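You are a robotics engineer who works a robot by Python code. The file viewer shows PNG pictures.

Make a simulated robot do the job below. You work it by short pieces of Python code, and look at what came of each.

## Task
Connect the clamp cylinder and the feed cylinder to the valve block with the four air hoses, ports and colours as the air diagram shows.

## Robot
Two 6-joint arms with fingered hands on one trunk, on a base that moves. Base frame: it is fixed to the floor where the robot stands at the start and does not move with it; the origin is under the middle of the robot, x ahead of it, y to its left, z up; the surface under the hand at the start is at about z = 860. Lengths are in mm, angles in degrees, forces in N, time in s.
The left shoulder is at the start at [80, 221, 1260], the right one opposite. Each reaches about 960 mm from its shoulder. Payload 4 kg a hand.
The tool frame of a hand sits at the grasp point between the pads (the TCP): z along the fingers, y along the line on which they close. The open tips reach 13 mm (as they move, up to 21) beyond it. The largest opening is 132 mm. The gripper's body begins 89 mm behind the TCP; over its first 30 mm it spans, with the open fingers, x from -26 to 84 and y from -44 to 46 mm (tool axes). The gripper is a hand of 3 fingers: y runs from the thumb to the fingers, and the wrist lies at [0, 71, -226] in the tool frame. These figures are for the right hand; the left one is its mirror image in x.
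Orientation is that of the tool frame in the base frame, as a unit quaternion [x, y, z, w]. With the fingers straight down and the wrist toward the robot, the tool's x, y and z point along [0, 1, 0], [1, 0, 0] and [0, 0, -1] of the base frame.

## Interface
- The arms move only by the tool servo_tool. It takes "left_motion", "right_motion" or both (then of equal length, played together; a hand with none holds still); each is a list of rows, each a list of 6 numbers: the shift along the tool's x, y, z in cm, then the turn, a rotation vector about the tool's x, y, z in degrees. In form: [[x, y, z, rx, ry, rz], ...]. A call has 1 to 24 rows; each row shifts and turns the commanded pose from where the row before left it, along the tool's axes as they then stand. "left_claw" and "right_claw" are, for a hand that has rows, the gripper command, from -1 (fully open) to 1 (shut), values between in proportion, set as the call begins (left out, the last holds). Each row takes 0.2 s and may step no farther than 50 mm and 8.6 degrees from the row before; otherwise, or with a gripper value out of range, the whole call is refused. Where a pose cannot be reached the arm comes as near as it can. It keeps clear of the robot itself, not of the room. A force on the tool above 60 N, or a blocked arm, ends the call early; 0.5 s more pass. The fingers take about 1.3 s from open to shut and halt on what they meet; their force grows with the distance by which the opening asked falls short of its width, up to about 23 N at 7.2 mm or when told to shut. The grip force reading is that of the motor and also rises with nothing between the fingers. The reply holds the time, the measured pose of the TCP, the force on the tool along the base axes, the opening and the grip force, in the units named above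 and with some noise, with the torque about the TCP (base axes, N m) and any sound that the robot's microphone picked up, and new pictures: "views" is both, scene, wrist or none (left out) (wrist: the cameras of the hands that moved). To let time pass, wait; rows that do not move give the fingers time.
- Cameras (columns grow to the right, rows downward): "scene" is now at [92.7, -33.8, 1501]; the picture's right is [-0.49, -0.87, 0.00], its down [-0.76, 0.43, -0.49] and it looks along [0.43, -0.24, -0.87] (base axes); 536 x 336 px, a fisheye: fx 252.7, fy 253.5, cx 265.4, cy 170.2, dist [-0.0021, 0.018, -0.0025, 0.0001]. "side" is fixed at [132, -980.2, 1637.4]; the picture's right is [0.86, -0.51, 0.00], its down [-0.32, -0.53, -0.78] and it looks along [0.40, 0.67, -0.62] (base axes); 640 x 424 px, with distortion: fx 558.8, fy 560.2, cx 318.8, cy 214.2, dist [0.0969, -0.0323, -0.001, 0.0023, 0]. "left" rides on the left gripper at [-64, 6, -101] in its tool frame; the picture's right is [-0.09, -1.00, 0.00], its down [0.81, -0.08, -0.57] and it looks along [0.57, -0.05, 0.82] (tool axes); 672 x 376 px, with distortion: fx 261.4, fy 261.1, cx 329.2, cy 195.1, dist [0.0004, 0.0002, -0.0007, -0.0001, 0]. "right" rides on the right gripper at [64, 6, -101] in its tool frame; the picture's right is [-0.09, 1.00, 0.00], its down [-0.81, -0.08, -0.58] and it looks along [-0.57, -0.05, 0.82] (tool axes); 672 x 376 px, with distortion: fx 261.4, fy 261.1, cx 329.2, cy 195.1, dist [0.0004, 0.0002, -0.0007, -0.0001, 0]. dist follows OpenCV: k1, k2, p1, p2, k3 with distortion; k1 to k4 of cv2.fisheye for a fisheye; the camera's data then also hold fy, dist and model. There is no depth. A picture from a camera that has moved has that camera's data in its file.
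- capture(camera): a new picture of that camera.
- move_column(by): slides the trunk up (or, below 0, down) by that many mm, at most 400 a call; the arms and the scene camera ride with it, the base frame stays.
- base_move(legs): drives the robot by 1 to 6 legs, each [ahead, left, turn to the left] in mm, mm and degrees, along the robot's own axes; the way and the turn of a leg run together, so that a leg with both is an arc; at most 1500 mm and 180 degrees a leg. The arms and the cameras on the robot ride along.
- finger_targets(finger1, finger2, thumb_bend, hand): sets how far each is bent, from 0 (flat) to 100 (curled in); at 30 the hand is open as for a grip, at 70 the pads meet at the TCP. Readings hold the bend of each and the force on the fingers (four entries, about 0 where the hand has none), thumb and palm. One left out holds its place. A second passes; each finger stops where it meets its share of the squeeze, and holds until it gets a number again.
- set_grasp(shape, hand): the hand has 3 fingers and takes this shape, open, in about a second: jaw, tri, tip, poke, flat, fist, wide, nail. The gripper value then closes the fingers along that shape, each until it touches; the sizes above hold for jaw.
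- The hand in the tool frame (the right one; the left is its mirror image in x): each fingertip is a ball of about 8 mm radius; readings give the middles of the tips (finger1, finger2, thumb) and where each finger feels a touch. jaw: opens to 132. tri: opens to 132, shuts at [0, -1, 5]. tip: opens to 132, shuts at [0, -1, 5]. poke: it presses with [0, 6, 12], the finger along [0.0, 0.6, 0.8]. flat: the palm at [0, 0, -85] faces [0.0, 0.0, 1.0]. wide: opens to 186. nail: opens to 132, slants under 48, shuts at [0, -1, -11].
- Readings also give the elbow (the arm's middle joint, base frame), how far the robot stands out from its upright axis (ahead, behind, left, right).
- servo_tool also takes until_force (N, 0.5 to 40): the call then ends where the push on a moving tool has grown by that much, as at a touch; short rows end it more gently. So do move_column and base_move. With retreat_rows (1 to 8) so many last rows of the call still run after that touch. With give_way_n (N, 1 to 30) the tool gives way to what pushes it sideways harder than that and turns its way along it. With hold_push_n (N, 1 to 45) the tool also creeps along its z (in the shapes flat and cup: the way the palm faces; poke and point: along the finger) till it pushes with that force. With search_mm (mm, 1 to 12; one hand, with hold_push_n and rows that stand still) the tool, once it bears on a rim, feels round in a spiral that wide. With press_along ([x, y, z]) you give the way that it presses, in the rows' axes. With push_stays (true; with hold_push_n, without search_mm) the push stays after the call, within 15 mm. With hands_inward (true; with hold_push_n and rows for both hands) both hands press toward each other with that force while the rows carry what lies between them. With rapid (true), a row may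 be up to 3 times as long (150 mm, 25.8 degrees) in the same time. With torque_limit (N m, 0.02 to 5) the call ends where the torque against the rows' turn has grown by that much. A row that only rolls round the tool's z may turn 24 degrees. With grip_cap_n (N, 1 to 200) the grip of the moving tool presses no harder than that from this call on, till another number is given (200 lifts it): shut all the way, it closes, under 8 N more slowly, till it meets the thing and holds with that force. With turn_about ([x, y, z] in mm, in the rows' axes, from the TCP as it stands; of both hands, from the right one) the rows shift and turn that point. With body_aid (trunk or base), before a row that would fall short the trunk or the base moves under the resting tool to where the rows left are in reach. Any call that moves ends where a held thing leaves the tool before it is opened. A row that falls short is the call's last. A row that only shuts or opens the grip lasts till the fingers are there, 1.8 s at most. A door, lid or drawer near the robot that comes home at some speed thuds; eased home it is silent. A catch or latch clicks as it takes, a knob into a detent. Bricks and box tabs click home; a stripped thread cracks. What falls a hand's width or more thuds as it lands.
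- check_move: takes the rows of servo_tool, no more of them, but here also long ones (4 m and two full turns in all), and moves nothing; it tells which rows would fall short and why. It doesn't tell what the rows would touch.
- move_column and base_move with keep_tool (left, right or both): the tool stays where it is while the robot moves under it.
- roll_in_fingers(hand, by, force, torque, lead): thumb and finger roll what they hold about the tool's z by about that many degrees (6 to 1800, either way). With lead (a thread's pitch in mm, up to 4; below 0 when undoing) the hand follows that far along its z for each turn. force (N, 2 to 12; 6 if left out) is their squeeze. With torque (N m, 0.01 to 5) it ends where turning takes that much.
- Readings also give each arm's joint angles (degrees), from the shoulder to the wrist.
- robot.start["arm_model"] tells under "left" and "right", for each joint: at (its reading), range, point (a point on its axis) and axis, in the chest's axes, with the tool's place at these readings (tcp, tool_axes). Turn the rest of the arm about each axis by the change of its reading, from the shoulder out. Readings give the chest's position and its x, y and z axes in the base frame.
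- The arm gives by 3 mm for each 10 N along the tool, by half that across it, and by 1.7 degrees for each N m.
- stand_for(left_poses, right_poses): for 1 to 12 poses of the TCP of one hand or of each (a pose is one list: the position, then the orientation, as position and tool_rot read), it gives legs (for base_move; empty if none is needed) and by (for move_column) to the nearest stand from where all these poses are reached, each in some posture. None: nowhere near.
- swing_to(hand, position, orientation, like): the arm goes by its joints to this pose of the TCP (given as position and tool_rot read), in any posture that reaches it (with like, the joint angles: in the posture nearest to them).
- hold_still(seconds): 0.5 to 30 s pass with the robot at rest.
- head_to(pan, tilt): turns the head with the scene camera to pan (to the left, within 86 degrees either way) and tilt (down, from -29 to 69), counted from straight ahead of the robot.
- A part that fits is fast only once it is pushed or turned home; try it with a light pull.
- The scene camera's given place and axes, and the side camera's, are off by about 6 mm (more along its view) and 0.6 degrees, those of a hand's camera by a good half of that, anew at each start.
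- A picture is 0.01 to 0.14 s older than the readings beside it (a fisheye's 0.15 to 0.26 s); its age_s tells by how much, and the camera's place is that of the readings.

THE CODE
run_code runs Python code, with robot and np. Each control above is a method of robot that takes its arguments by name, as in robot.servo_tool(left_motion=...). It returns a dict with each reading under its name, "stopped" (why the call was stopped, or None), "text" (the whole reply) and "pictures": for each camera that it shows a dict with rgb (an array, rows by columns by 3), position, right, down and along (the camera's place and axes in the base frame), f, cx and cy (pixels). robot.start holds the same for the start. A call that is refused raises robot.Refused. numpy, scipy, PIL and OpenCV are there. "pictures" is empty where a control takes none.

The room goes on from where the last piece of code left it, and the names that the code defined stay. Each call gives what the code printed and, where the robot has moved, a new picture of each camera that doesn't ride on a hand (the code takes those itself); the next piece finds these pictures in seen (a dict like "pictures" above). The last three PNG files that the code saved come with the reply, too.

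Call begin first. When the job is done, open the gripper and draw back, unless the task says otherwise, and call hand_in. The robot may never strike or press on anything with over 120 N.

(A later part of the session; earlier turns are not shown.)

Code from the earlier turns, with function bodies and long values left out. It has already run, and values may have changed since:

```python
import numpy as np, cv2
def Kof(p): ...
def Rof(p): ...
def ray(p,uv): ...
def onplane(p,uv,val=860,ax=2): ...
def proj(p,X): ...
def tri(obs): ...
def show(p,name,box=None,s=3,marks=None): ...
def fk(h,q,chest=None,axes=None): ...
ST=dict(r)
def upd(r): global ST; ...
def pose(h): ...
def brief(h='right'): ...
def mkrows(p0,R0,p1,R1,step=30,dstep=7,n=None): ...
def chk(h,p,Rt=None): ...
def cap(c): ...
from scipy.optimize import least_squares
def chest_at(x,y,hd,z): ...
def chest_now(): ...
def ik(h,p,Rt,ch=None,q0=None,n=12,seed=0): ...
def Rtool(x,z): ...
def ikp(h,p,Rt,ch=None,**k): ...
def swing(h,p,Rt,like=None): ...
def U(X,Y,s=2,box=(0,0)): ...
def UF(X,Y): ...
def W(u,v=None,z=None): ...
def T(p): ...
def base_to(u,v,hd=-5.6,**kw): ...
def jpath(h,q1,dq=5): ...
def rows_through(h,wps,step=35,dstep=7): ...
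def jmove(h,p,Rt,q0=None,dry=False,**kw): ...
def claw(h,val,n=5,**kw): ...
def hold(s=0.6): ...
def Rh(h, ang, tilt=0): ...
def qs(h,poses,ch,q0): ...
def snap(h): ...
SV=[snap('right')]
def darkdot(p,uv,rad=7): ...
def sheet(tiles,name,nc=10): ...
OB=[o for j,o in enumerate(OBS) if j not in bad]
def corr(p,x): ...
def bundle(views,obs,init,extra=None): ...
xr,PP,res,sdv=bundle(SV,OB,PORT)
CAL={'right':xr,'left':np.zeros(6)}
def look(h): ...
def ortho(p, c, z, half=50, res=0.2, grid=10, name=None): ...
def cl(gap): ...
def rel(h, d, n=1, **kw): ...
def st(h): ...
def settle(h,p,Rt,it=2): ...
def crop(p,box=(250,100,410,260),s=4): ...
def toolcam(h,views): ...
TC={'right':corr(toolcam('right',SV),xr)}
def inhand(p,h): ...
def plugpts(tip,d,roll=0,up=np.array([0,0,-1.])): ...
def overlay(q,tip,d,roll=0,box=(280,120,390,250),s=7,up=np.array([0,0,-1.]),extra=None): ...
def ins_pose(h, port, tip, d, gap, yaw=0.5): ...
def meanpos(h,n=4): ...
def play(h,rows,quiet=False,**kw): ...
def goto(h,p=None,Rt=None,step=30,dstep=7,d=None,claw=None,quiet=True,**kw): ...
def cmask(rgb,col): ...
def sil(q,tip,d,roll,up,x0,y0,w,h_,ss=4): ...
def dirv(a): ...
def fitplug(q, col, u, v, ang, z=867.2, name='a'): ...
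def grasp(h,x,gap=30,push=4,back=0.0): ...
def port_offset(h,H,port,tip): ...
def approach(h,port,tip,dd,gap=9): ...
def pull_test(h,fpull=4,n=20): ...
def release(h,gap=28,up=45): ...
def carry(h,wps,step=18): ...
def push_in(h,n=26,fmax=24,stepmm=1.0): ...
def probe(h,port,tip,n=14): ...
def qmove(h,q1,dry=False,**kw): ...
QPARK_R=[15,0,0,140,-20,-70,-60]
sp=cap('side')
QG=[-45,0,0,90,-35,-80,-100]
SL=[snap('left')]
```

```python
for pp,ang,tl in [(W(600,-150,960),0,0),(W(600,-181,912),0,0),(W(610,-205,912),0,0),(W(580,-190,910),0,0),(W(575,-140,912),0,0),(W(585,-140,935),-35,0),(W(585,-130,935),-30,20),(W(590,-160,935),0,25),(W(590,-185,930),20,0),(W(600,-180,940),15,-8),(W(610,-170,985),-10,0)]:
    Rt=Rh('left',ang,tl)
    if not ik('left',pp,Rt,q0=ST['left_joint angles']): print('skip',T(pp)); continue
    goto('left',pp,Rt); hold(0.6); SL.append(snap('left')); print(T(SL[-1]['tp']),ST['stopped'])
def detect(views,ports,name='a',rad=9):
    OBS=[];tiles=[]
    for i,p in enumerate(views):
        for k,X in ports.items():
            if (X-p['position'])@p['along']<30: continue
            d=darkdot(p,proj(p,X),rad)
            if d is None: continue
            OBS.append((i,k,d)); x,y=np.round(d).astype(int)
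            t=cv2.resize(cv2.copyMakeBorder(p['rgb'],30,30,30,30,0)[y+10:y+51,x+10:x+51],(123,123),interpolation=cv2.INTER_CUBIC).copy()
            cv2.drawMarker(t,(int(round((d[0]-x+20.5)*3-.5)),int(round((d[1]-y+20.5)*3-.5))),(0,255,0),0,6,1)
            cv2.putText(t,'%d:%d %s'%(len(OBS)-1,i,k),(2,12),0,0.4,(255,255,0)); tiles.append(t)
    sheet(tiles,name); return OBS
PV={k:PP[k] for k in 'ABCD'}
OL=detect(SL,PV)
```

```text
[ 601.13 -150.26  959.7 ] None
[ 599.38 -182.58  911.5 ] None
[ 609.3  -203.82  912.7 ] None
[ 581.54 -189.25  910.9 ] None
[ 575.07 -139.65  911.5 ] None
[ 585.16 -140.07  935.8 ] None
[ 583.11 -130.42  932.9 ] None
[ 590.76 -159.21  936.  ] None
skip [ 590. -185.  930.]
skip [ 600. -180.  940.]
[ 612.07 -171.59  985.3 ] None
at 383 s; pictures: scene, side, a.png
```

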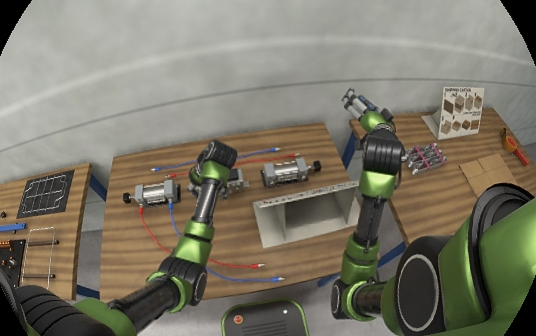

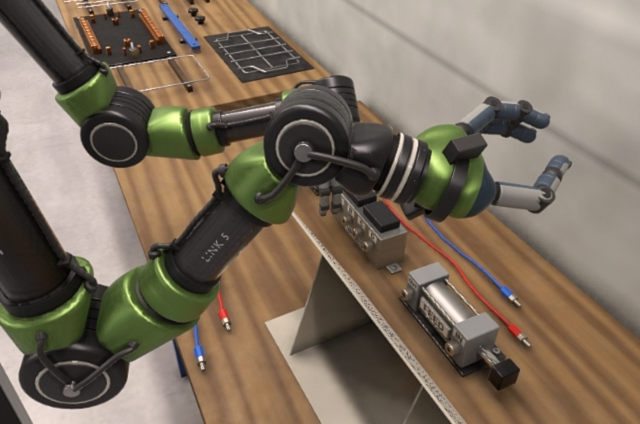

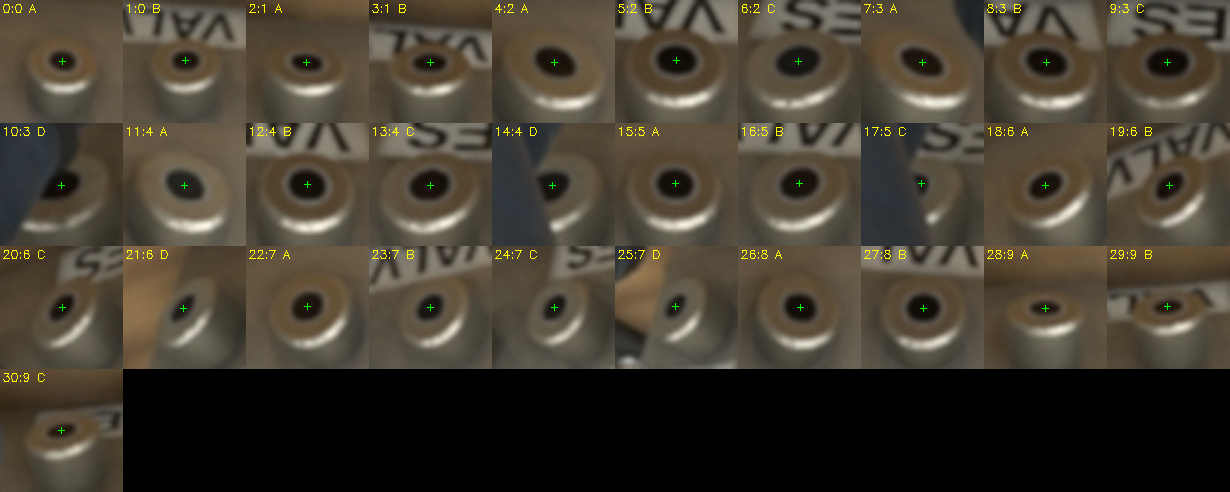

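```python
OL2=[o for j,o in enumerate(OL) if j not in (10,14,17)]
def bundle2(sets,init):
    names=list(init); nv=[len(s[0]) for s in sets]; n0=12+3+len(names)+1
    def unpack(x):
        P={k:W(x[12]+x[13]*x[16+j]/100+(x[15] if k in 'ABCD' else 0),x[16+j],x[14]) for j,k in enumerate(names)}
        return P
    def f(x):
        P=unpack(x); res=[]; o=n0
        for views,obs,ci in sets:
            cv=[]
            for p in views:
                q=corr(p,x[6*ci:6*ci+6]); q['position']=q['position']+x[o:o+3]; o+=3; cv.append(q)
            for i,k,d in obs: res+=list((proj(cv[i],P[k])-d)/0.3)
        return np.r_[res,x[n0:]/0.7,x[:3]/4,x[3:6]/0.4,x[6:9]/4,x[9:12]/0.4,x[15]/1.0]
    x0=np.r_[CAL['right'],CAL['left'],655,0,903,0,[T(init[k])[1] for k in names],np.zeros(3*sum(nv))]
    s=least_squares(f,x0); sd_=np.sqrt(np.diag(np.linalg.inv(s.jac.T@s.jac)))
    print('R',s.x[:6],sd_[:6]);print('L',s.x[6:12],sd_[6:12]);print('line',s.x[12:16],sd_[12:16],'rms',s.fun.std())
    return s.x[:6],s.x[6:12],unpack(s.x)
xr2,xl2,PP2=bundle2([(SV,OB,0),(SL,OL2,1)],PP)
for k in PP2: print(k,T(PP2[k]),T(PP[k]))
print(corr(toolcam('right',SV),xr2)['position'],corr(toolcam('left',SL),xl2)['position'])
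```

```text
R [-2.44 -0.33 -6.82  0.02  0.21 -0.29] [0.81 0.97 0.98 0.15 0.1  0.1 ]
L [-1.66  1.88 -1.59 -0.25  0.03  0.28] [1.08 1.09 1.01 0.21 0.21 0.12]
line [655.96  -1.01 904.04  -0.02] [0.56 0.25 1.15 0.34] rms 0.5308061675124702
cIN [654.63 132.3  904.04] [653.65 131.35 903.76]
cOUT [655.93   2.42 904.04] [654.77   1.93 902.72]
A [ 657.31 -136.67  904.04] [ 655.91 -137.29  902.89]
B [ 657.76 -180.64  904.04] [ 656.46 -181.08  902.42]
C [ 658.2  -224.58  904.04] [ 657.48 -225.47  901.97]
D [ 658.64 -268.59  904.04] [ 658.06 -270.24  901.76]
[ 65.02   6.02 -99.45] [0.7  0.73 0.93]
[ -63.97    5.33 -100.82] [1.07 0.77 0.71]
[  69.43    3.98 -104.84] [ -63.2     6.92 -103.2 ]
at 383 s; pictures: none, as the robot has not moved
```

```python
CAL['left']=xl2; TC['left']=corr(toolcam('left',SL),xl2)
claw('left',cl(30),4)
carry('left',[(560,-160,965,-30),(430,-190,945,-85),(358,-279,905,-94)],step=30)
Q=look('left'); show(Q,'b',s=2); x=fitplug(Q,'red',358,-282,-94)
```

```text
[ -63.97    5.33 -100.82] [1.07 0.77 0.71]
plug grip point [ 362.4  -289.33  -92.01] cost -978
at 391 s; pictures: scene, side, b.png, a.png
```

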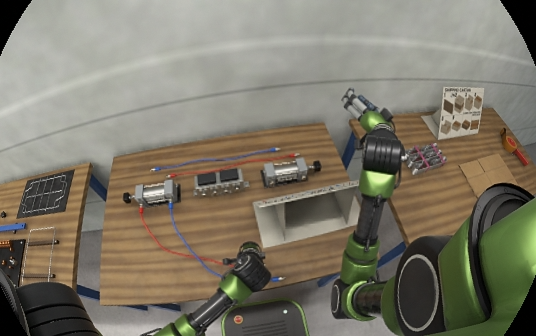

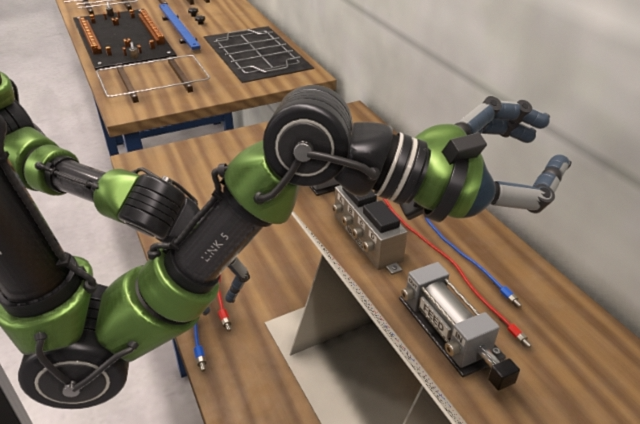

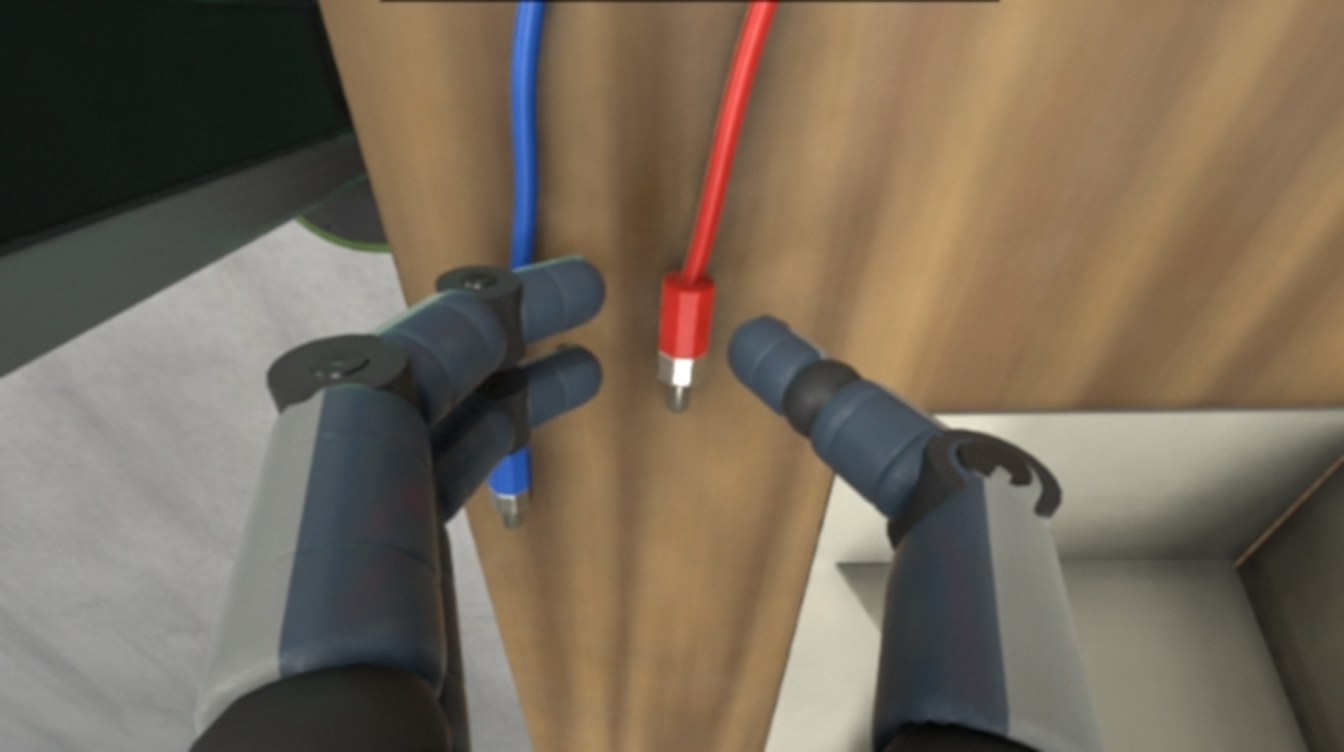

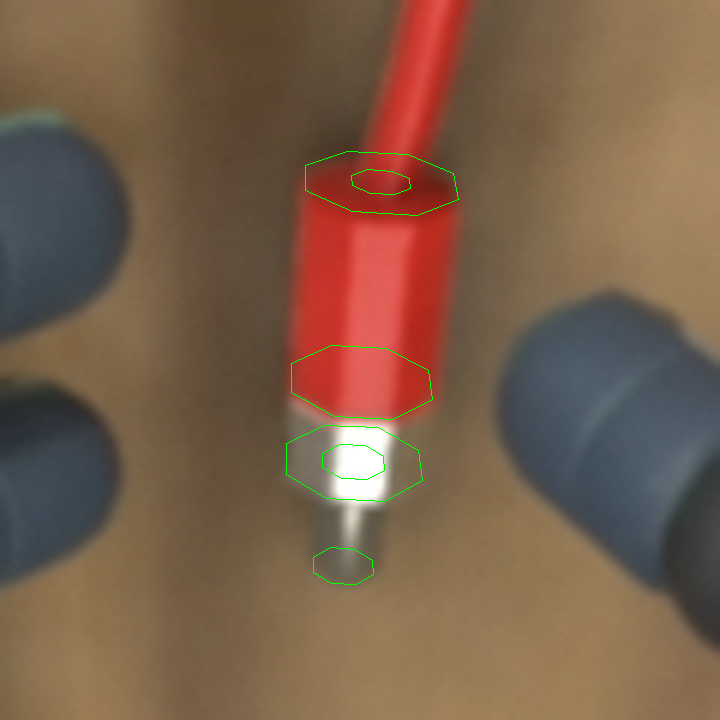

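```python
x[2]=-91
G1,G2=grasp('left',x,gap=28,back=-0.7)
tipL=np.array([30.8,1,6.8]); ddL=np.array([1,0,0.])
BOXL=(270,110,390,270)
sheet([overlay(inhand(g,'left'),tipL,ddL,0,box=BOXL,s=6) for g in (G1,G2)],'a',2)
```

```text
left T [ 360.46 -289.41  874.6 ] F [-0.75 -0.58  4.4 ] M [0.03 0.13 0.04] gap 28.8 gf 0.1
  left T [ 361.95 -290.26  873.2 ] F [-1.74 -0.67  3.8 ] M [0.01 0.08 0.02] gap 18.0 gf 3.1
  left T [ 361.62 -290.    872.9 ] F [-0.73  0.23  3.  ] M [-0.02  0.06 -0.01] gap 16.8 gf 23.4
[[-12.2, 13.6, 3.8], [11.8, 13.5, 4.5], [-0.2, -12.2, 1.0]] [10.5, 13.1, 0.0, 0.1, 19.7, 0.0]
  left T [ 361.98 -289.56  901.3 ] F [-0.51  1.06 -0.6 ] M [-0.01 -0.    0.04] gap 16.7 gf 22.3
[[-12.2, 13.6, 3.8], [11.8, 13.5, 4.5], [-0.3, -12.5, 2.6]] [9.5, 9.9, 0.0, 0.0, 19.4, 0.1]
at 401 s; pictures: scene, side, a.png
```

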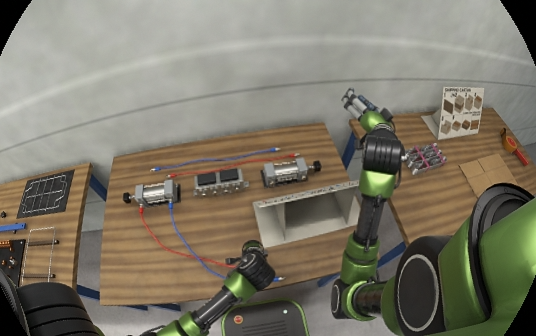

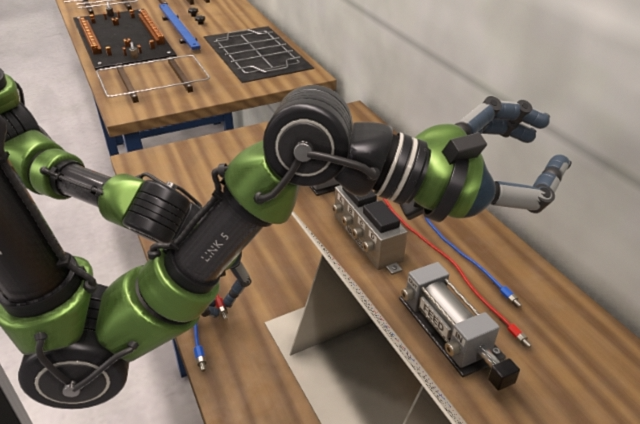

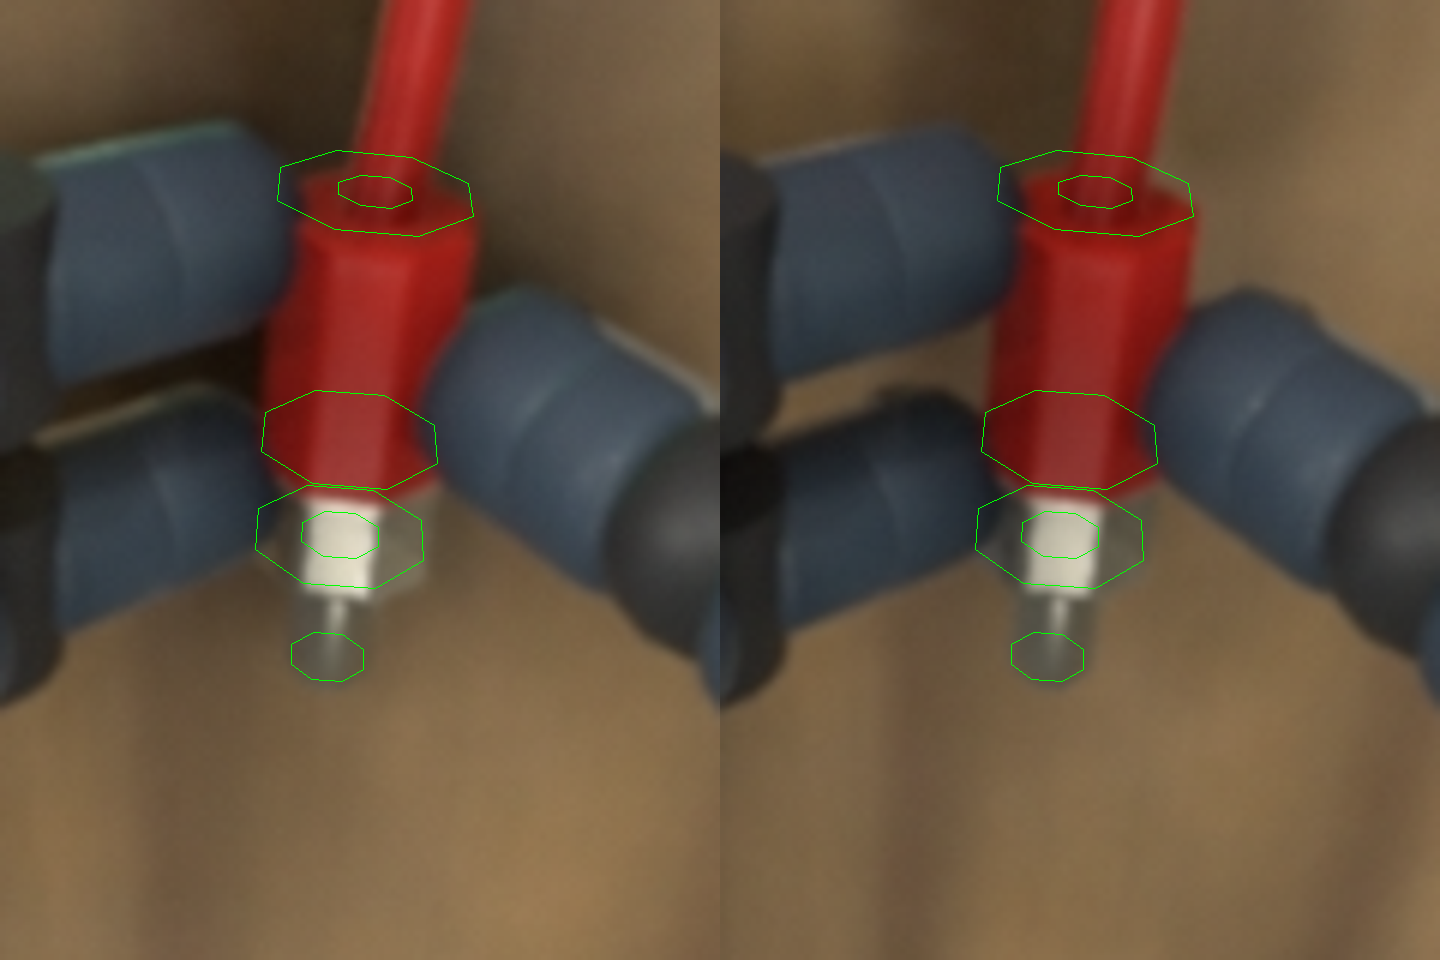

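```python
tipL=np.array([31.3,0.3,6.6])
carry('left',[(420,-250,915,-70),(500,-205,920,-35),(575,-183,915,-2)])
H1,off=approach('left',PP2['B'],tipL,ddL); print(off)
rel('left',[0,off[1],off[2]]); 
rel('left',[off[0]-2,0,0],n=4); H2=look('left'); st('left')
sheet([overlay(inhand(g,'left'),tipL,ddL,0,box=BOXL,s=6) for g in (H1,H2)],'a',2); show(H2,'b',s=2)
```

```text
port in tool: readings [41.55  1.42  7.42] picture [41.55  0.78  8.56]  tip->port (u,v,z) [10.26 -0.38 -1.92]
port in tool: readings [41.54  1.32  7.52] picture [41.54  0.63  8.64]  tip->port (u,v,z) [10.25 -0.23 -2.  ]
port in tool: readings [41.54  1.32  7.52] picture [41.54  0.65  8.6 ]  tip->port (u,v,z) [10.25 -0.25 -1.96]
  left T [ 616.18 -179.73  911.4 ] F [-0.48 -0.25 -0.4 ] M [ 0.01 -0.03 -0.07] gap 16.1 gf 23.1
[10.25 -0.29 -1.96]
  left T [ 624.88 -179.28  909.4 ] F [ 0.61  0.96 -0.8 ] M [-0.01 -0.02 -0.02] gap 16.1 gf 23.4
at 412 s; pictures: scene, side, a.png, b.png
```

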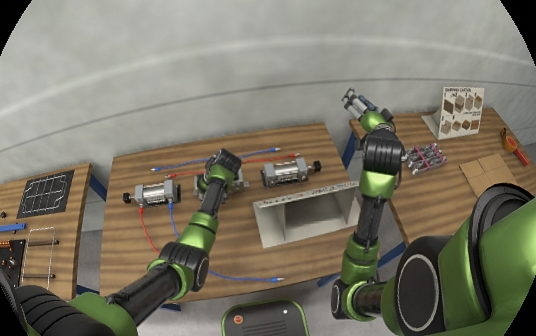

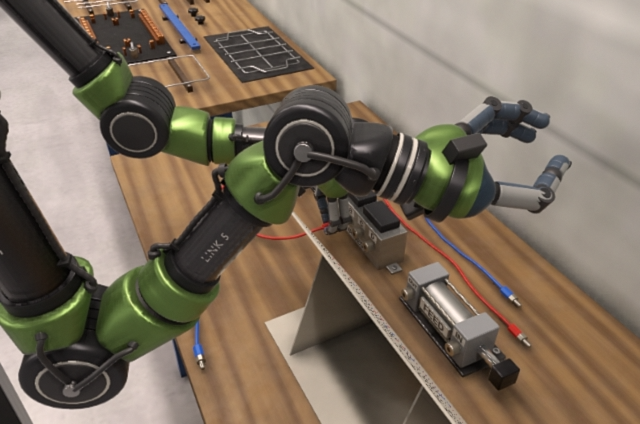

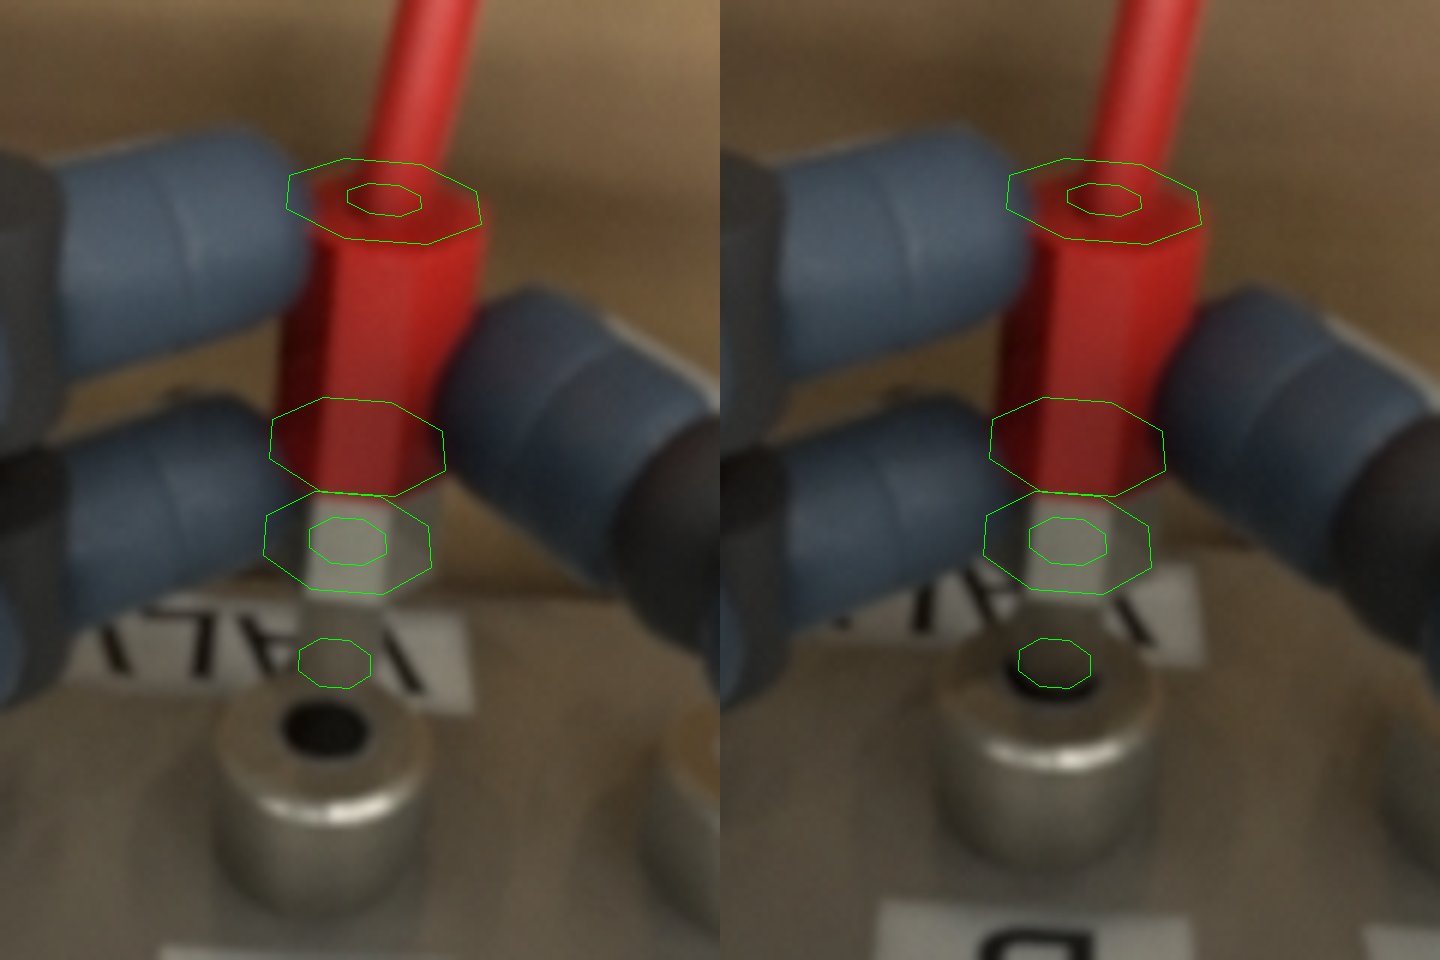

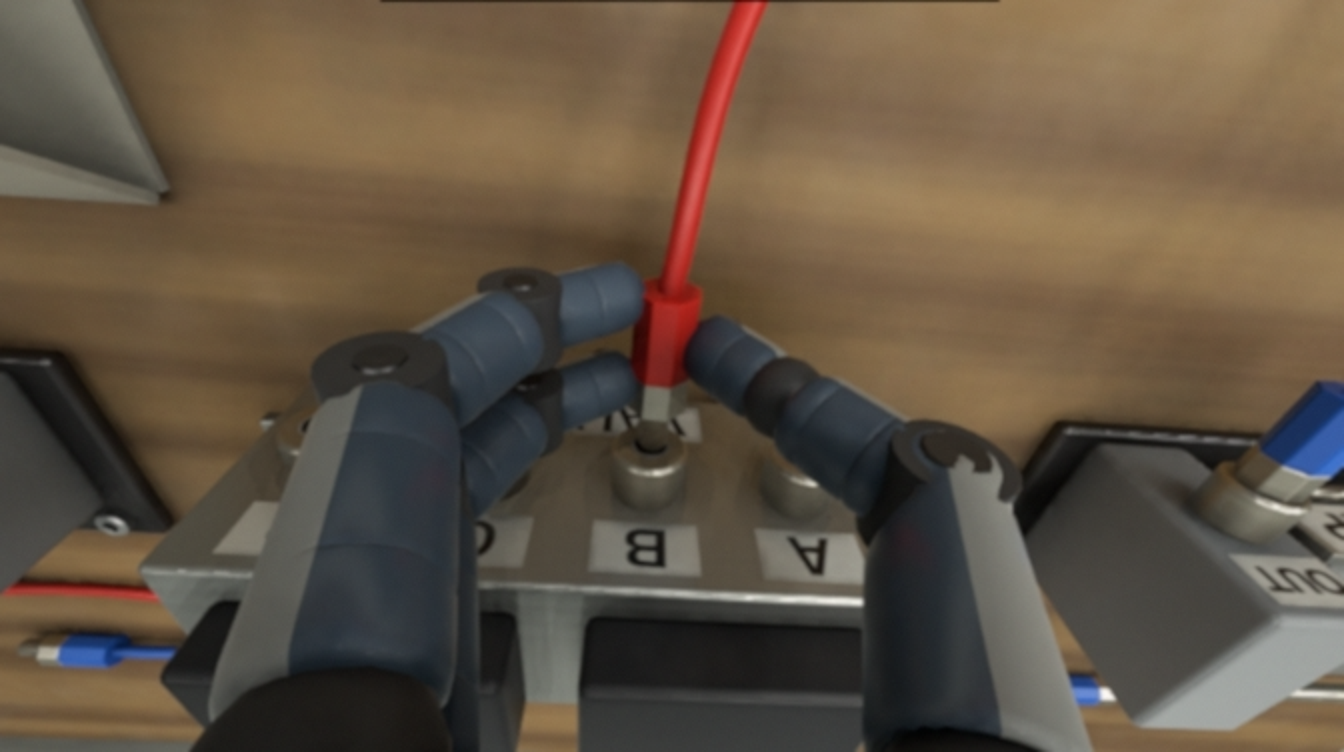

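```python
tipL=np.array([31.6,-0.3,6.6])
rel('left',[0,-0.6,0.4]); hold()
H2,depth=probe('left',PP2['B'],tipL)
if depth>2.5:
    ok=push_in('left'); H3=look('left')
    sheet([overlay(inhand(g,'left'),tipL,ddL,0,box=BOXL,s=6) for g in (H2,H3)],'a',2)
else: sheet([overlay(inhand(g,'left'),tipL,ddL,0,box=BOXL,s=6) for g in (H2,)],'a',1)
```

```text
>> ["stopped in row 8 (left hand): the force on the tool changed by as much as was asked; the commanded pose now lies on the row's line, as far along as the tool got"]
  left T [ 629.84 -181.71  910.7 ] F [-1.04  1.41  0.  ] M [ 0.03 -0.03  0.02] gap 15.9 gf 23.2
depth 3.6767878763446333
0 [ 629.84 -181.71  910.7 ] [0. 1. 0.] 15.9
1 [ 630.01 -181.39  910.7 ] [-2.81 -0.07  0.9 ] 15.9
2 [ 629.52 -180.53  909.1 ] [-5.82 -0.07  1.3 ] 15.9
3 [ 632.35 -180.66  909.4 ] [-2.86  1.53  1.4 ] 15.8
4 [ 632.96 -181.8   909.3 ] [-3.58  0.65  0.2 ] 15.8
5 [ 632.39 -181.05  909.8 ] [-6.25  1.2   1.1 ] 15.8
6 [ 632.47 -180.85  909.8 ] [-6.9   0.73  0.8 ] 15.8
7 [ 635.4  -180.05  909.6 ] [-9.01 -0.38 -0.2 ] 15.8
8 [ 635.4  -182.06  909.5 ] [-10.64   0.87   2.1 ] 16.0
9 [ 635.81 -182.13  909.4 ] [-11.21   0.61   1.9 ] 16.0
10 [ 634.09 -180.99  909.4 ] [-13.15  -0.08   1.8 ] 16.0
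11 [ 634.49 -180.95  909.3 ] [-14.73   1.67   2.6 ] 16.2
12 [ 635.04 -180.49  909.1 ] [-14.74  -0.34   2.3 ] 16.2
  >> ['heard: snap']
13 [ 638.67 -181.64  908.9 ] [-12.17   0.11   2.9 ] 16.2
14 [ 639.08 -181.7   909.2 ] [-11.93  -0.27   1.7 ] 16.2
15 [ 639.5  -179.85  909.  ] [-13.38   1.2    2.5 ] 16.2
at 428 s; pictures: scene, side, a.png
```

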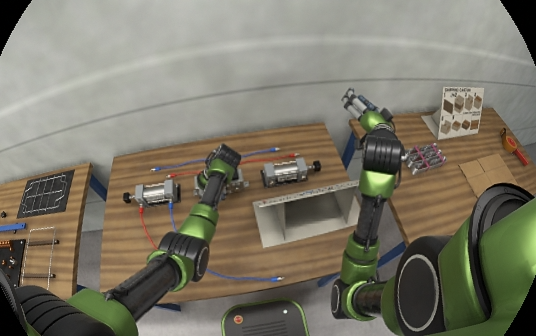

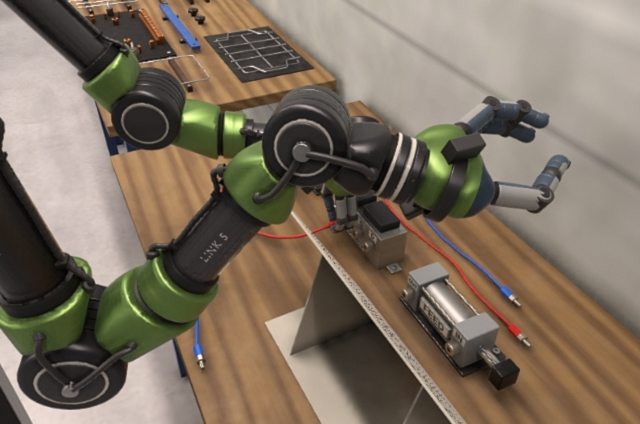

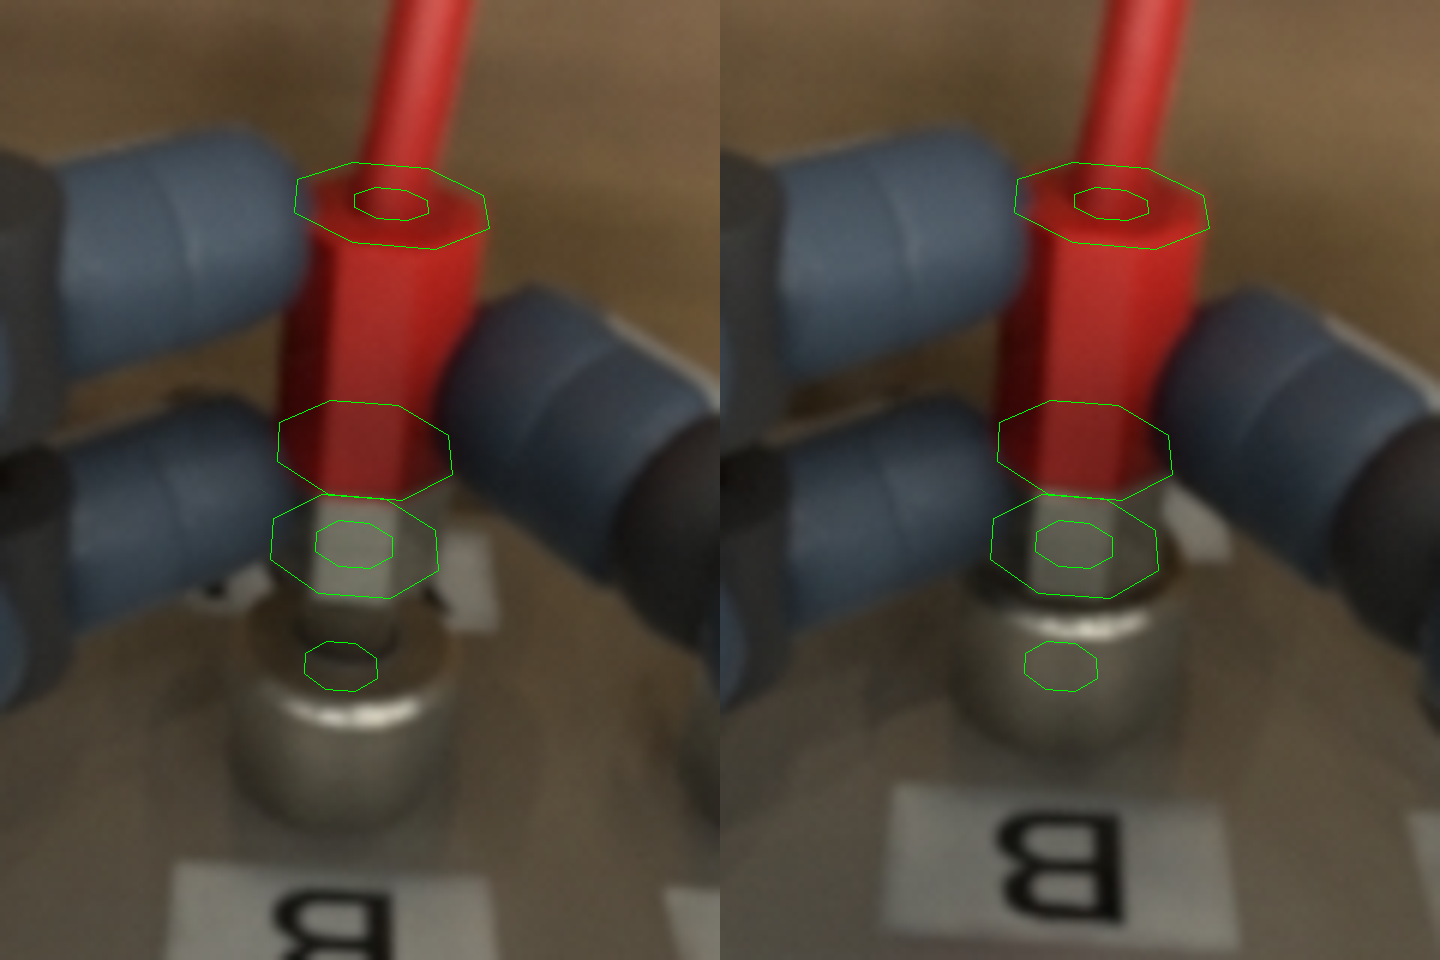

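```python
H3=pull_test('left'); H4=release('left'); show(H4,'b',s=2)
carry('left',[(560,-175,965,-30),(430,-200,945,-85),(305,-330,905,-94)],step=30)
Q=look('left'); show(Q,'c',s=2); x=fitplug(Q,'blue',303,-340,-94)
```

```text
0 [ 639.39 -179.76  909.3 ] [-9.53 -0.13  2.1 ]
1 [ 639.19 -179.78  909.3 ] [-5.28  1.59  2.2 ]
2 [ 639.43 -181.17  911.  ] [-1.58  0.75 -0.3 ]
3 [ 639.23 -181.19  910.9 ] [1.74 1.68 0.8 ]
4 [ 639.02 -181.11  911.  ] [ 3.63  0.86 -0.2 ]
5 [ 639.02 -181.11  911.1 ] [ 5.72  0.06 -0.4 ]
  left T [ 639.12 -181.1   911.1 ] F [ 3.76  0.57 -0.7 ] M [0.01 0.   0.01] gap 15.6 gf 23.0
  left T [ 636.48 -182.86  953.7 ] F [-0.64  0.34 -0.1 ] M [-0.01 -0.01  0.  ] gap 27.9 gf 0.1
plug grip point [ 301.59 -345.5   -93.96] cost -500
at 444 s; pictures: scene, side, b.png, c.png, a.png
```

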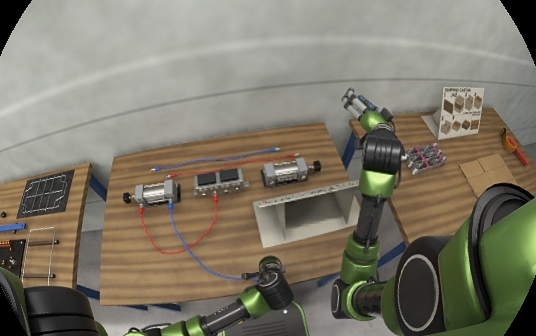

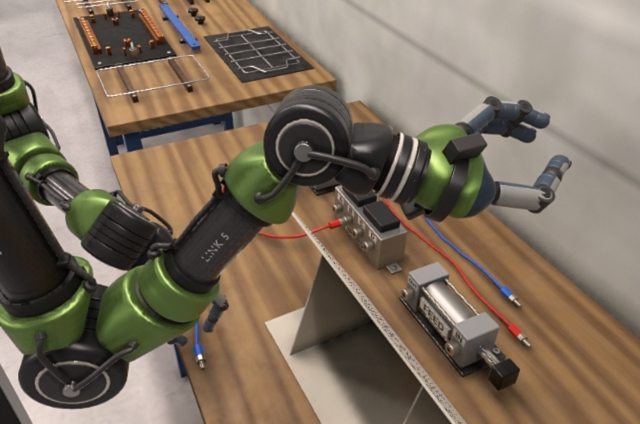

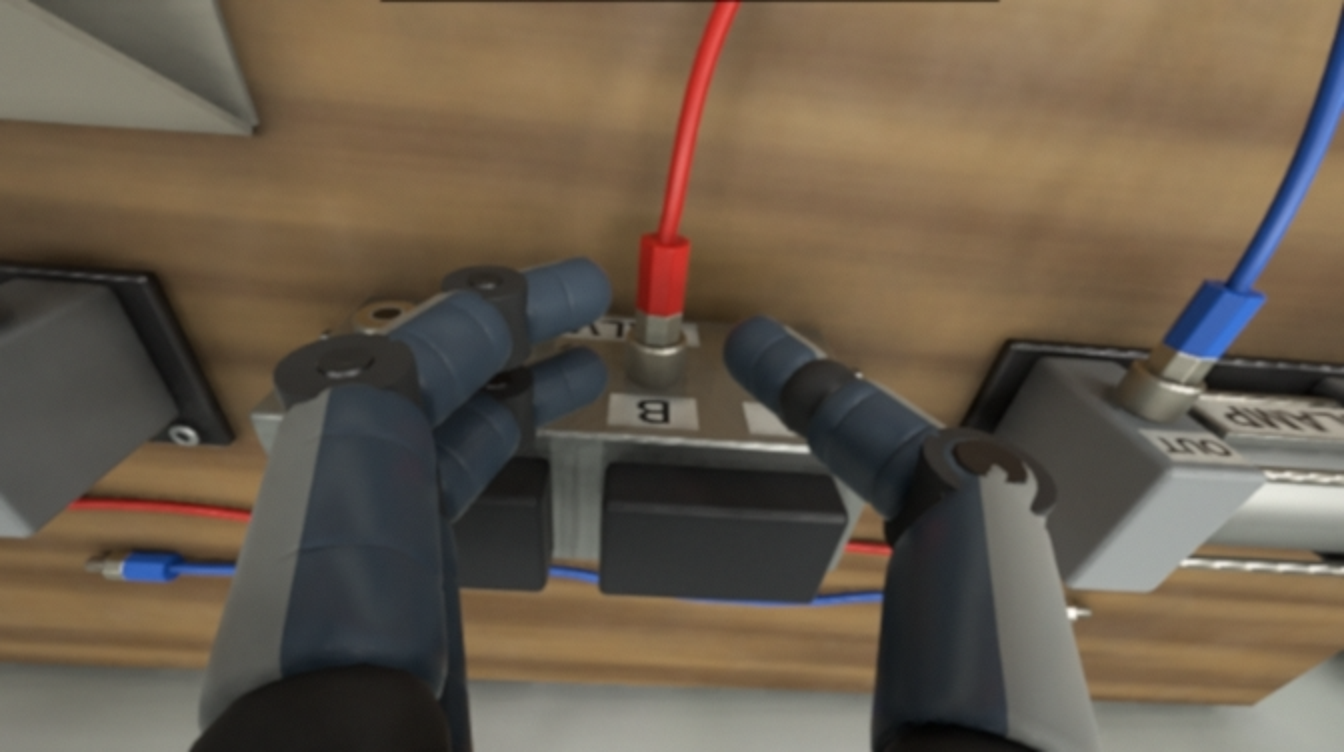

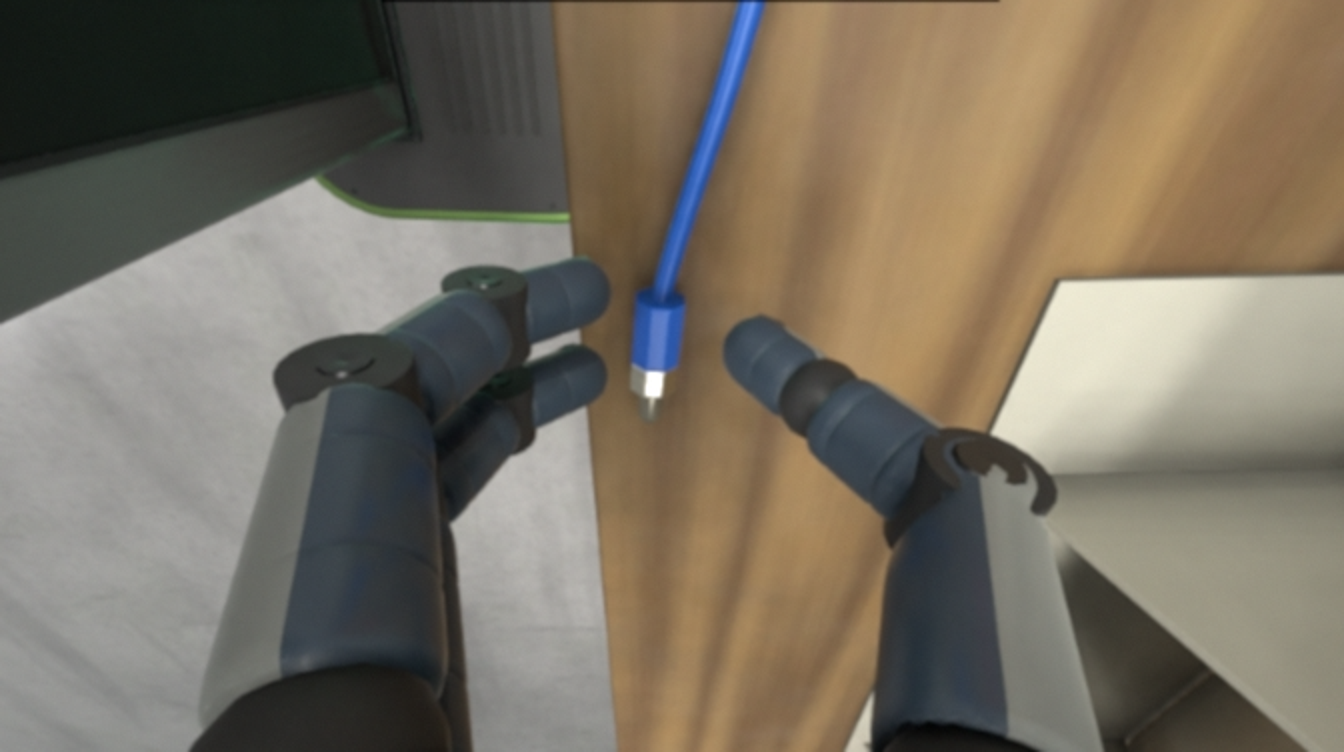

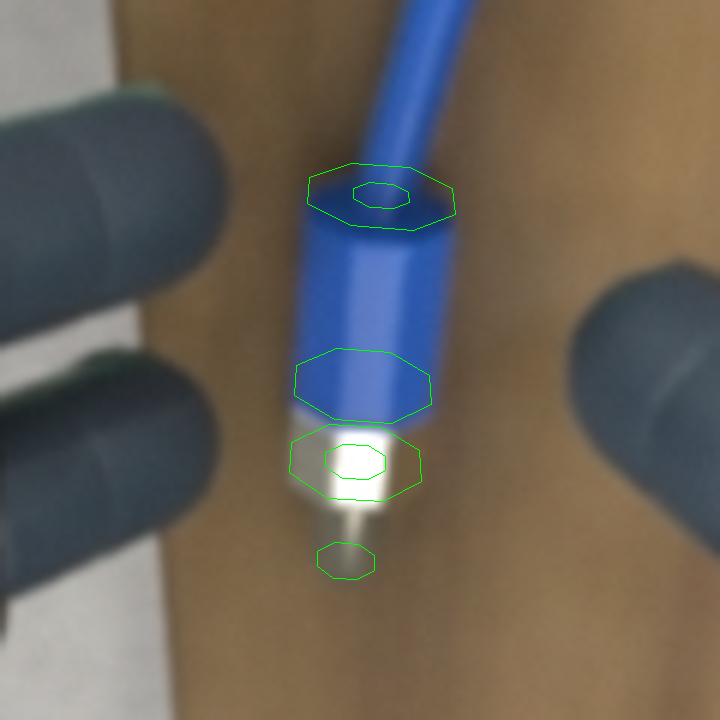

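```python
G1,G2=grasp('left',x,gap=26,back=-1.4)
sheet([overlay(inhand(g,'left'),tipL,ddL,0,box=BOXL,s=6) for g in (G1,G2)],'b',2)
carry('left',[(380,-255,925,-85),(470,-200,940,-55),(570,-205,935,-18),(594,-223,920,-2)])
H1=look('left'); st('left'); show(H1,'c',s=2)
sheet([overlay(inhand(g,'left'),tipL,ddL,0,box=BOXL,s=6) for g in (H1,)],'a',1)
```

```text
left T [ 301.65 -345.41  874.7 ] F [-0.66 -0.47  4.5 ] M [-0.   -0.09 -0.01] gap 25.9 gf 0.0
  left T [ 302.61 -347.03  872.8 ] F [-1.19  0.89  5.6 ] M [-0.01 -0.   -0.03] gap 17.2 gf 1.5
  left T [ 302.5  -346.94  872.3 ] F [-1.09 -1.21  4.6 ] M [-0.05  0.07 -0.04] gap 15.7 gf 23.2
[[-12.2, 14.3, 4.1], [11.6, 13.9, 3.7], [0.3, -11.8, 2.1]] [10.3, 14.0, 0.0, 0.1, 19.9, 0.0]
  left T [ 301.9  -345.99  900.9 ] F [ 0.78  0.28 -1.  ] M [ 0.05 -0.01 -0.01] gap 15.1 gf 23.5
[[-12.2, 14.3, 4.1], [12.0, 13.5, 4.8], [0.3, -11.8, 2.1]] [9.3, 10.3, 0.0, 0.1, 19.6, 0.0]
  left T [ 594.57 -222.74  921.3 ] F [-0.41  0.06 -0.6 ] M [-0.01  0.02 -0.03] gap 14.7 gf 22.9
at 461 s; pictures: scene, side, b.png, c.png, a.png
```

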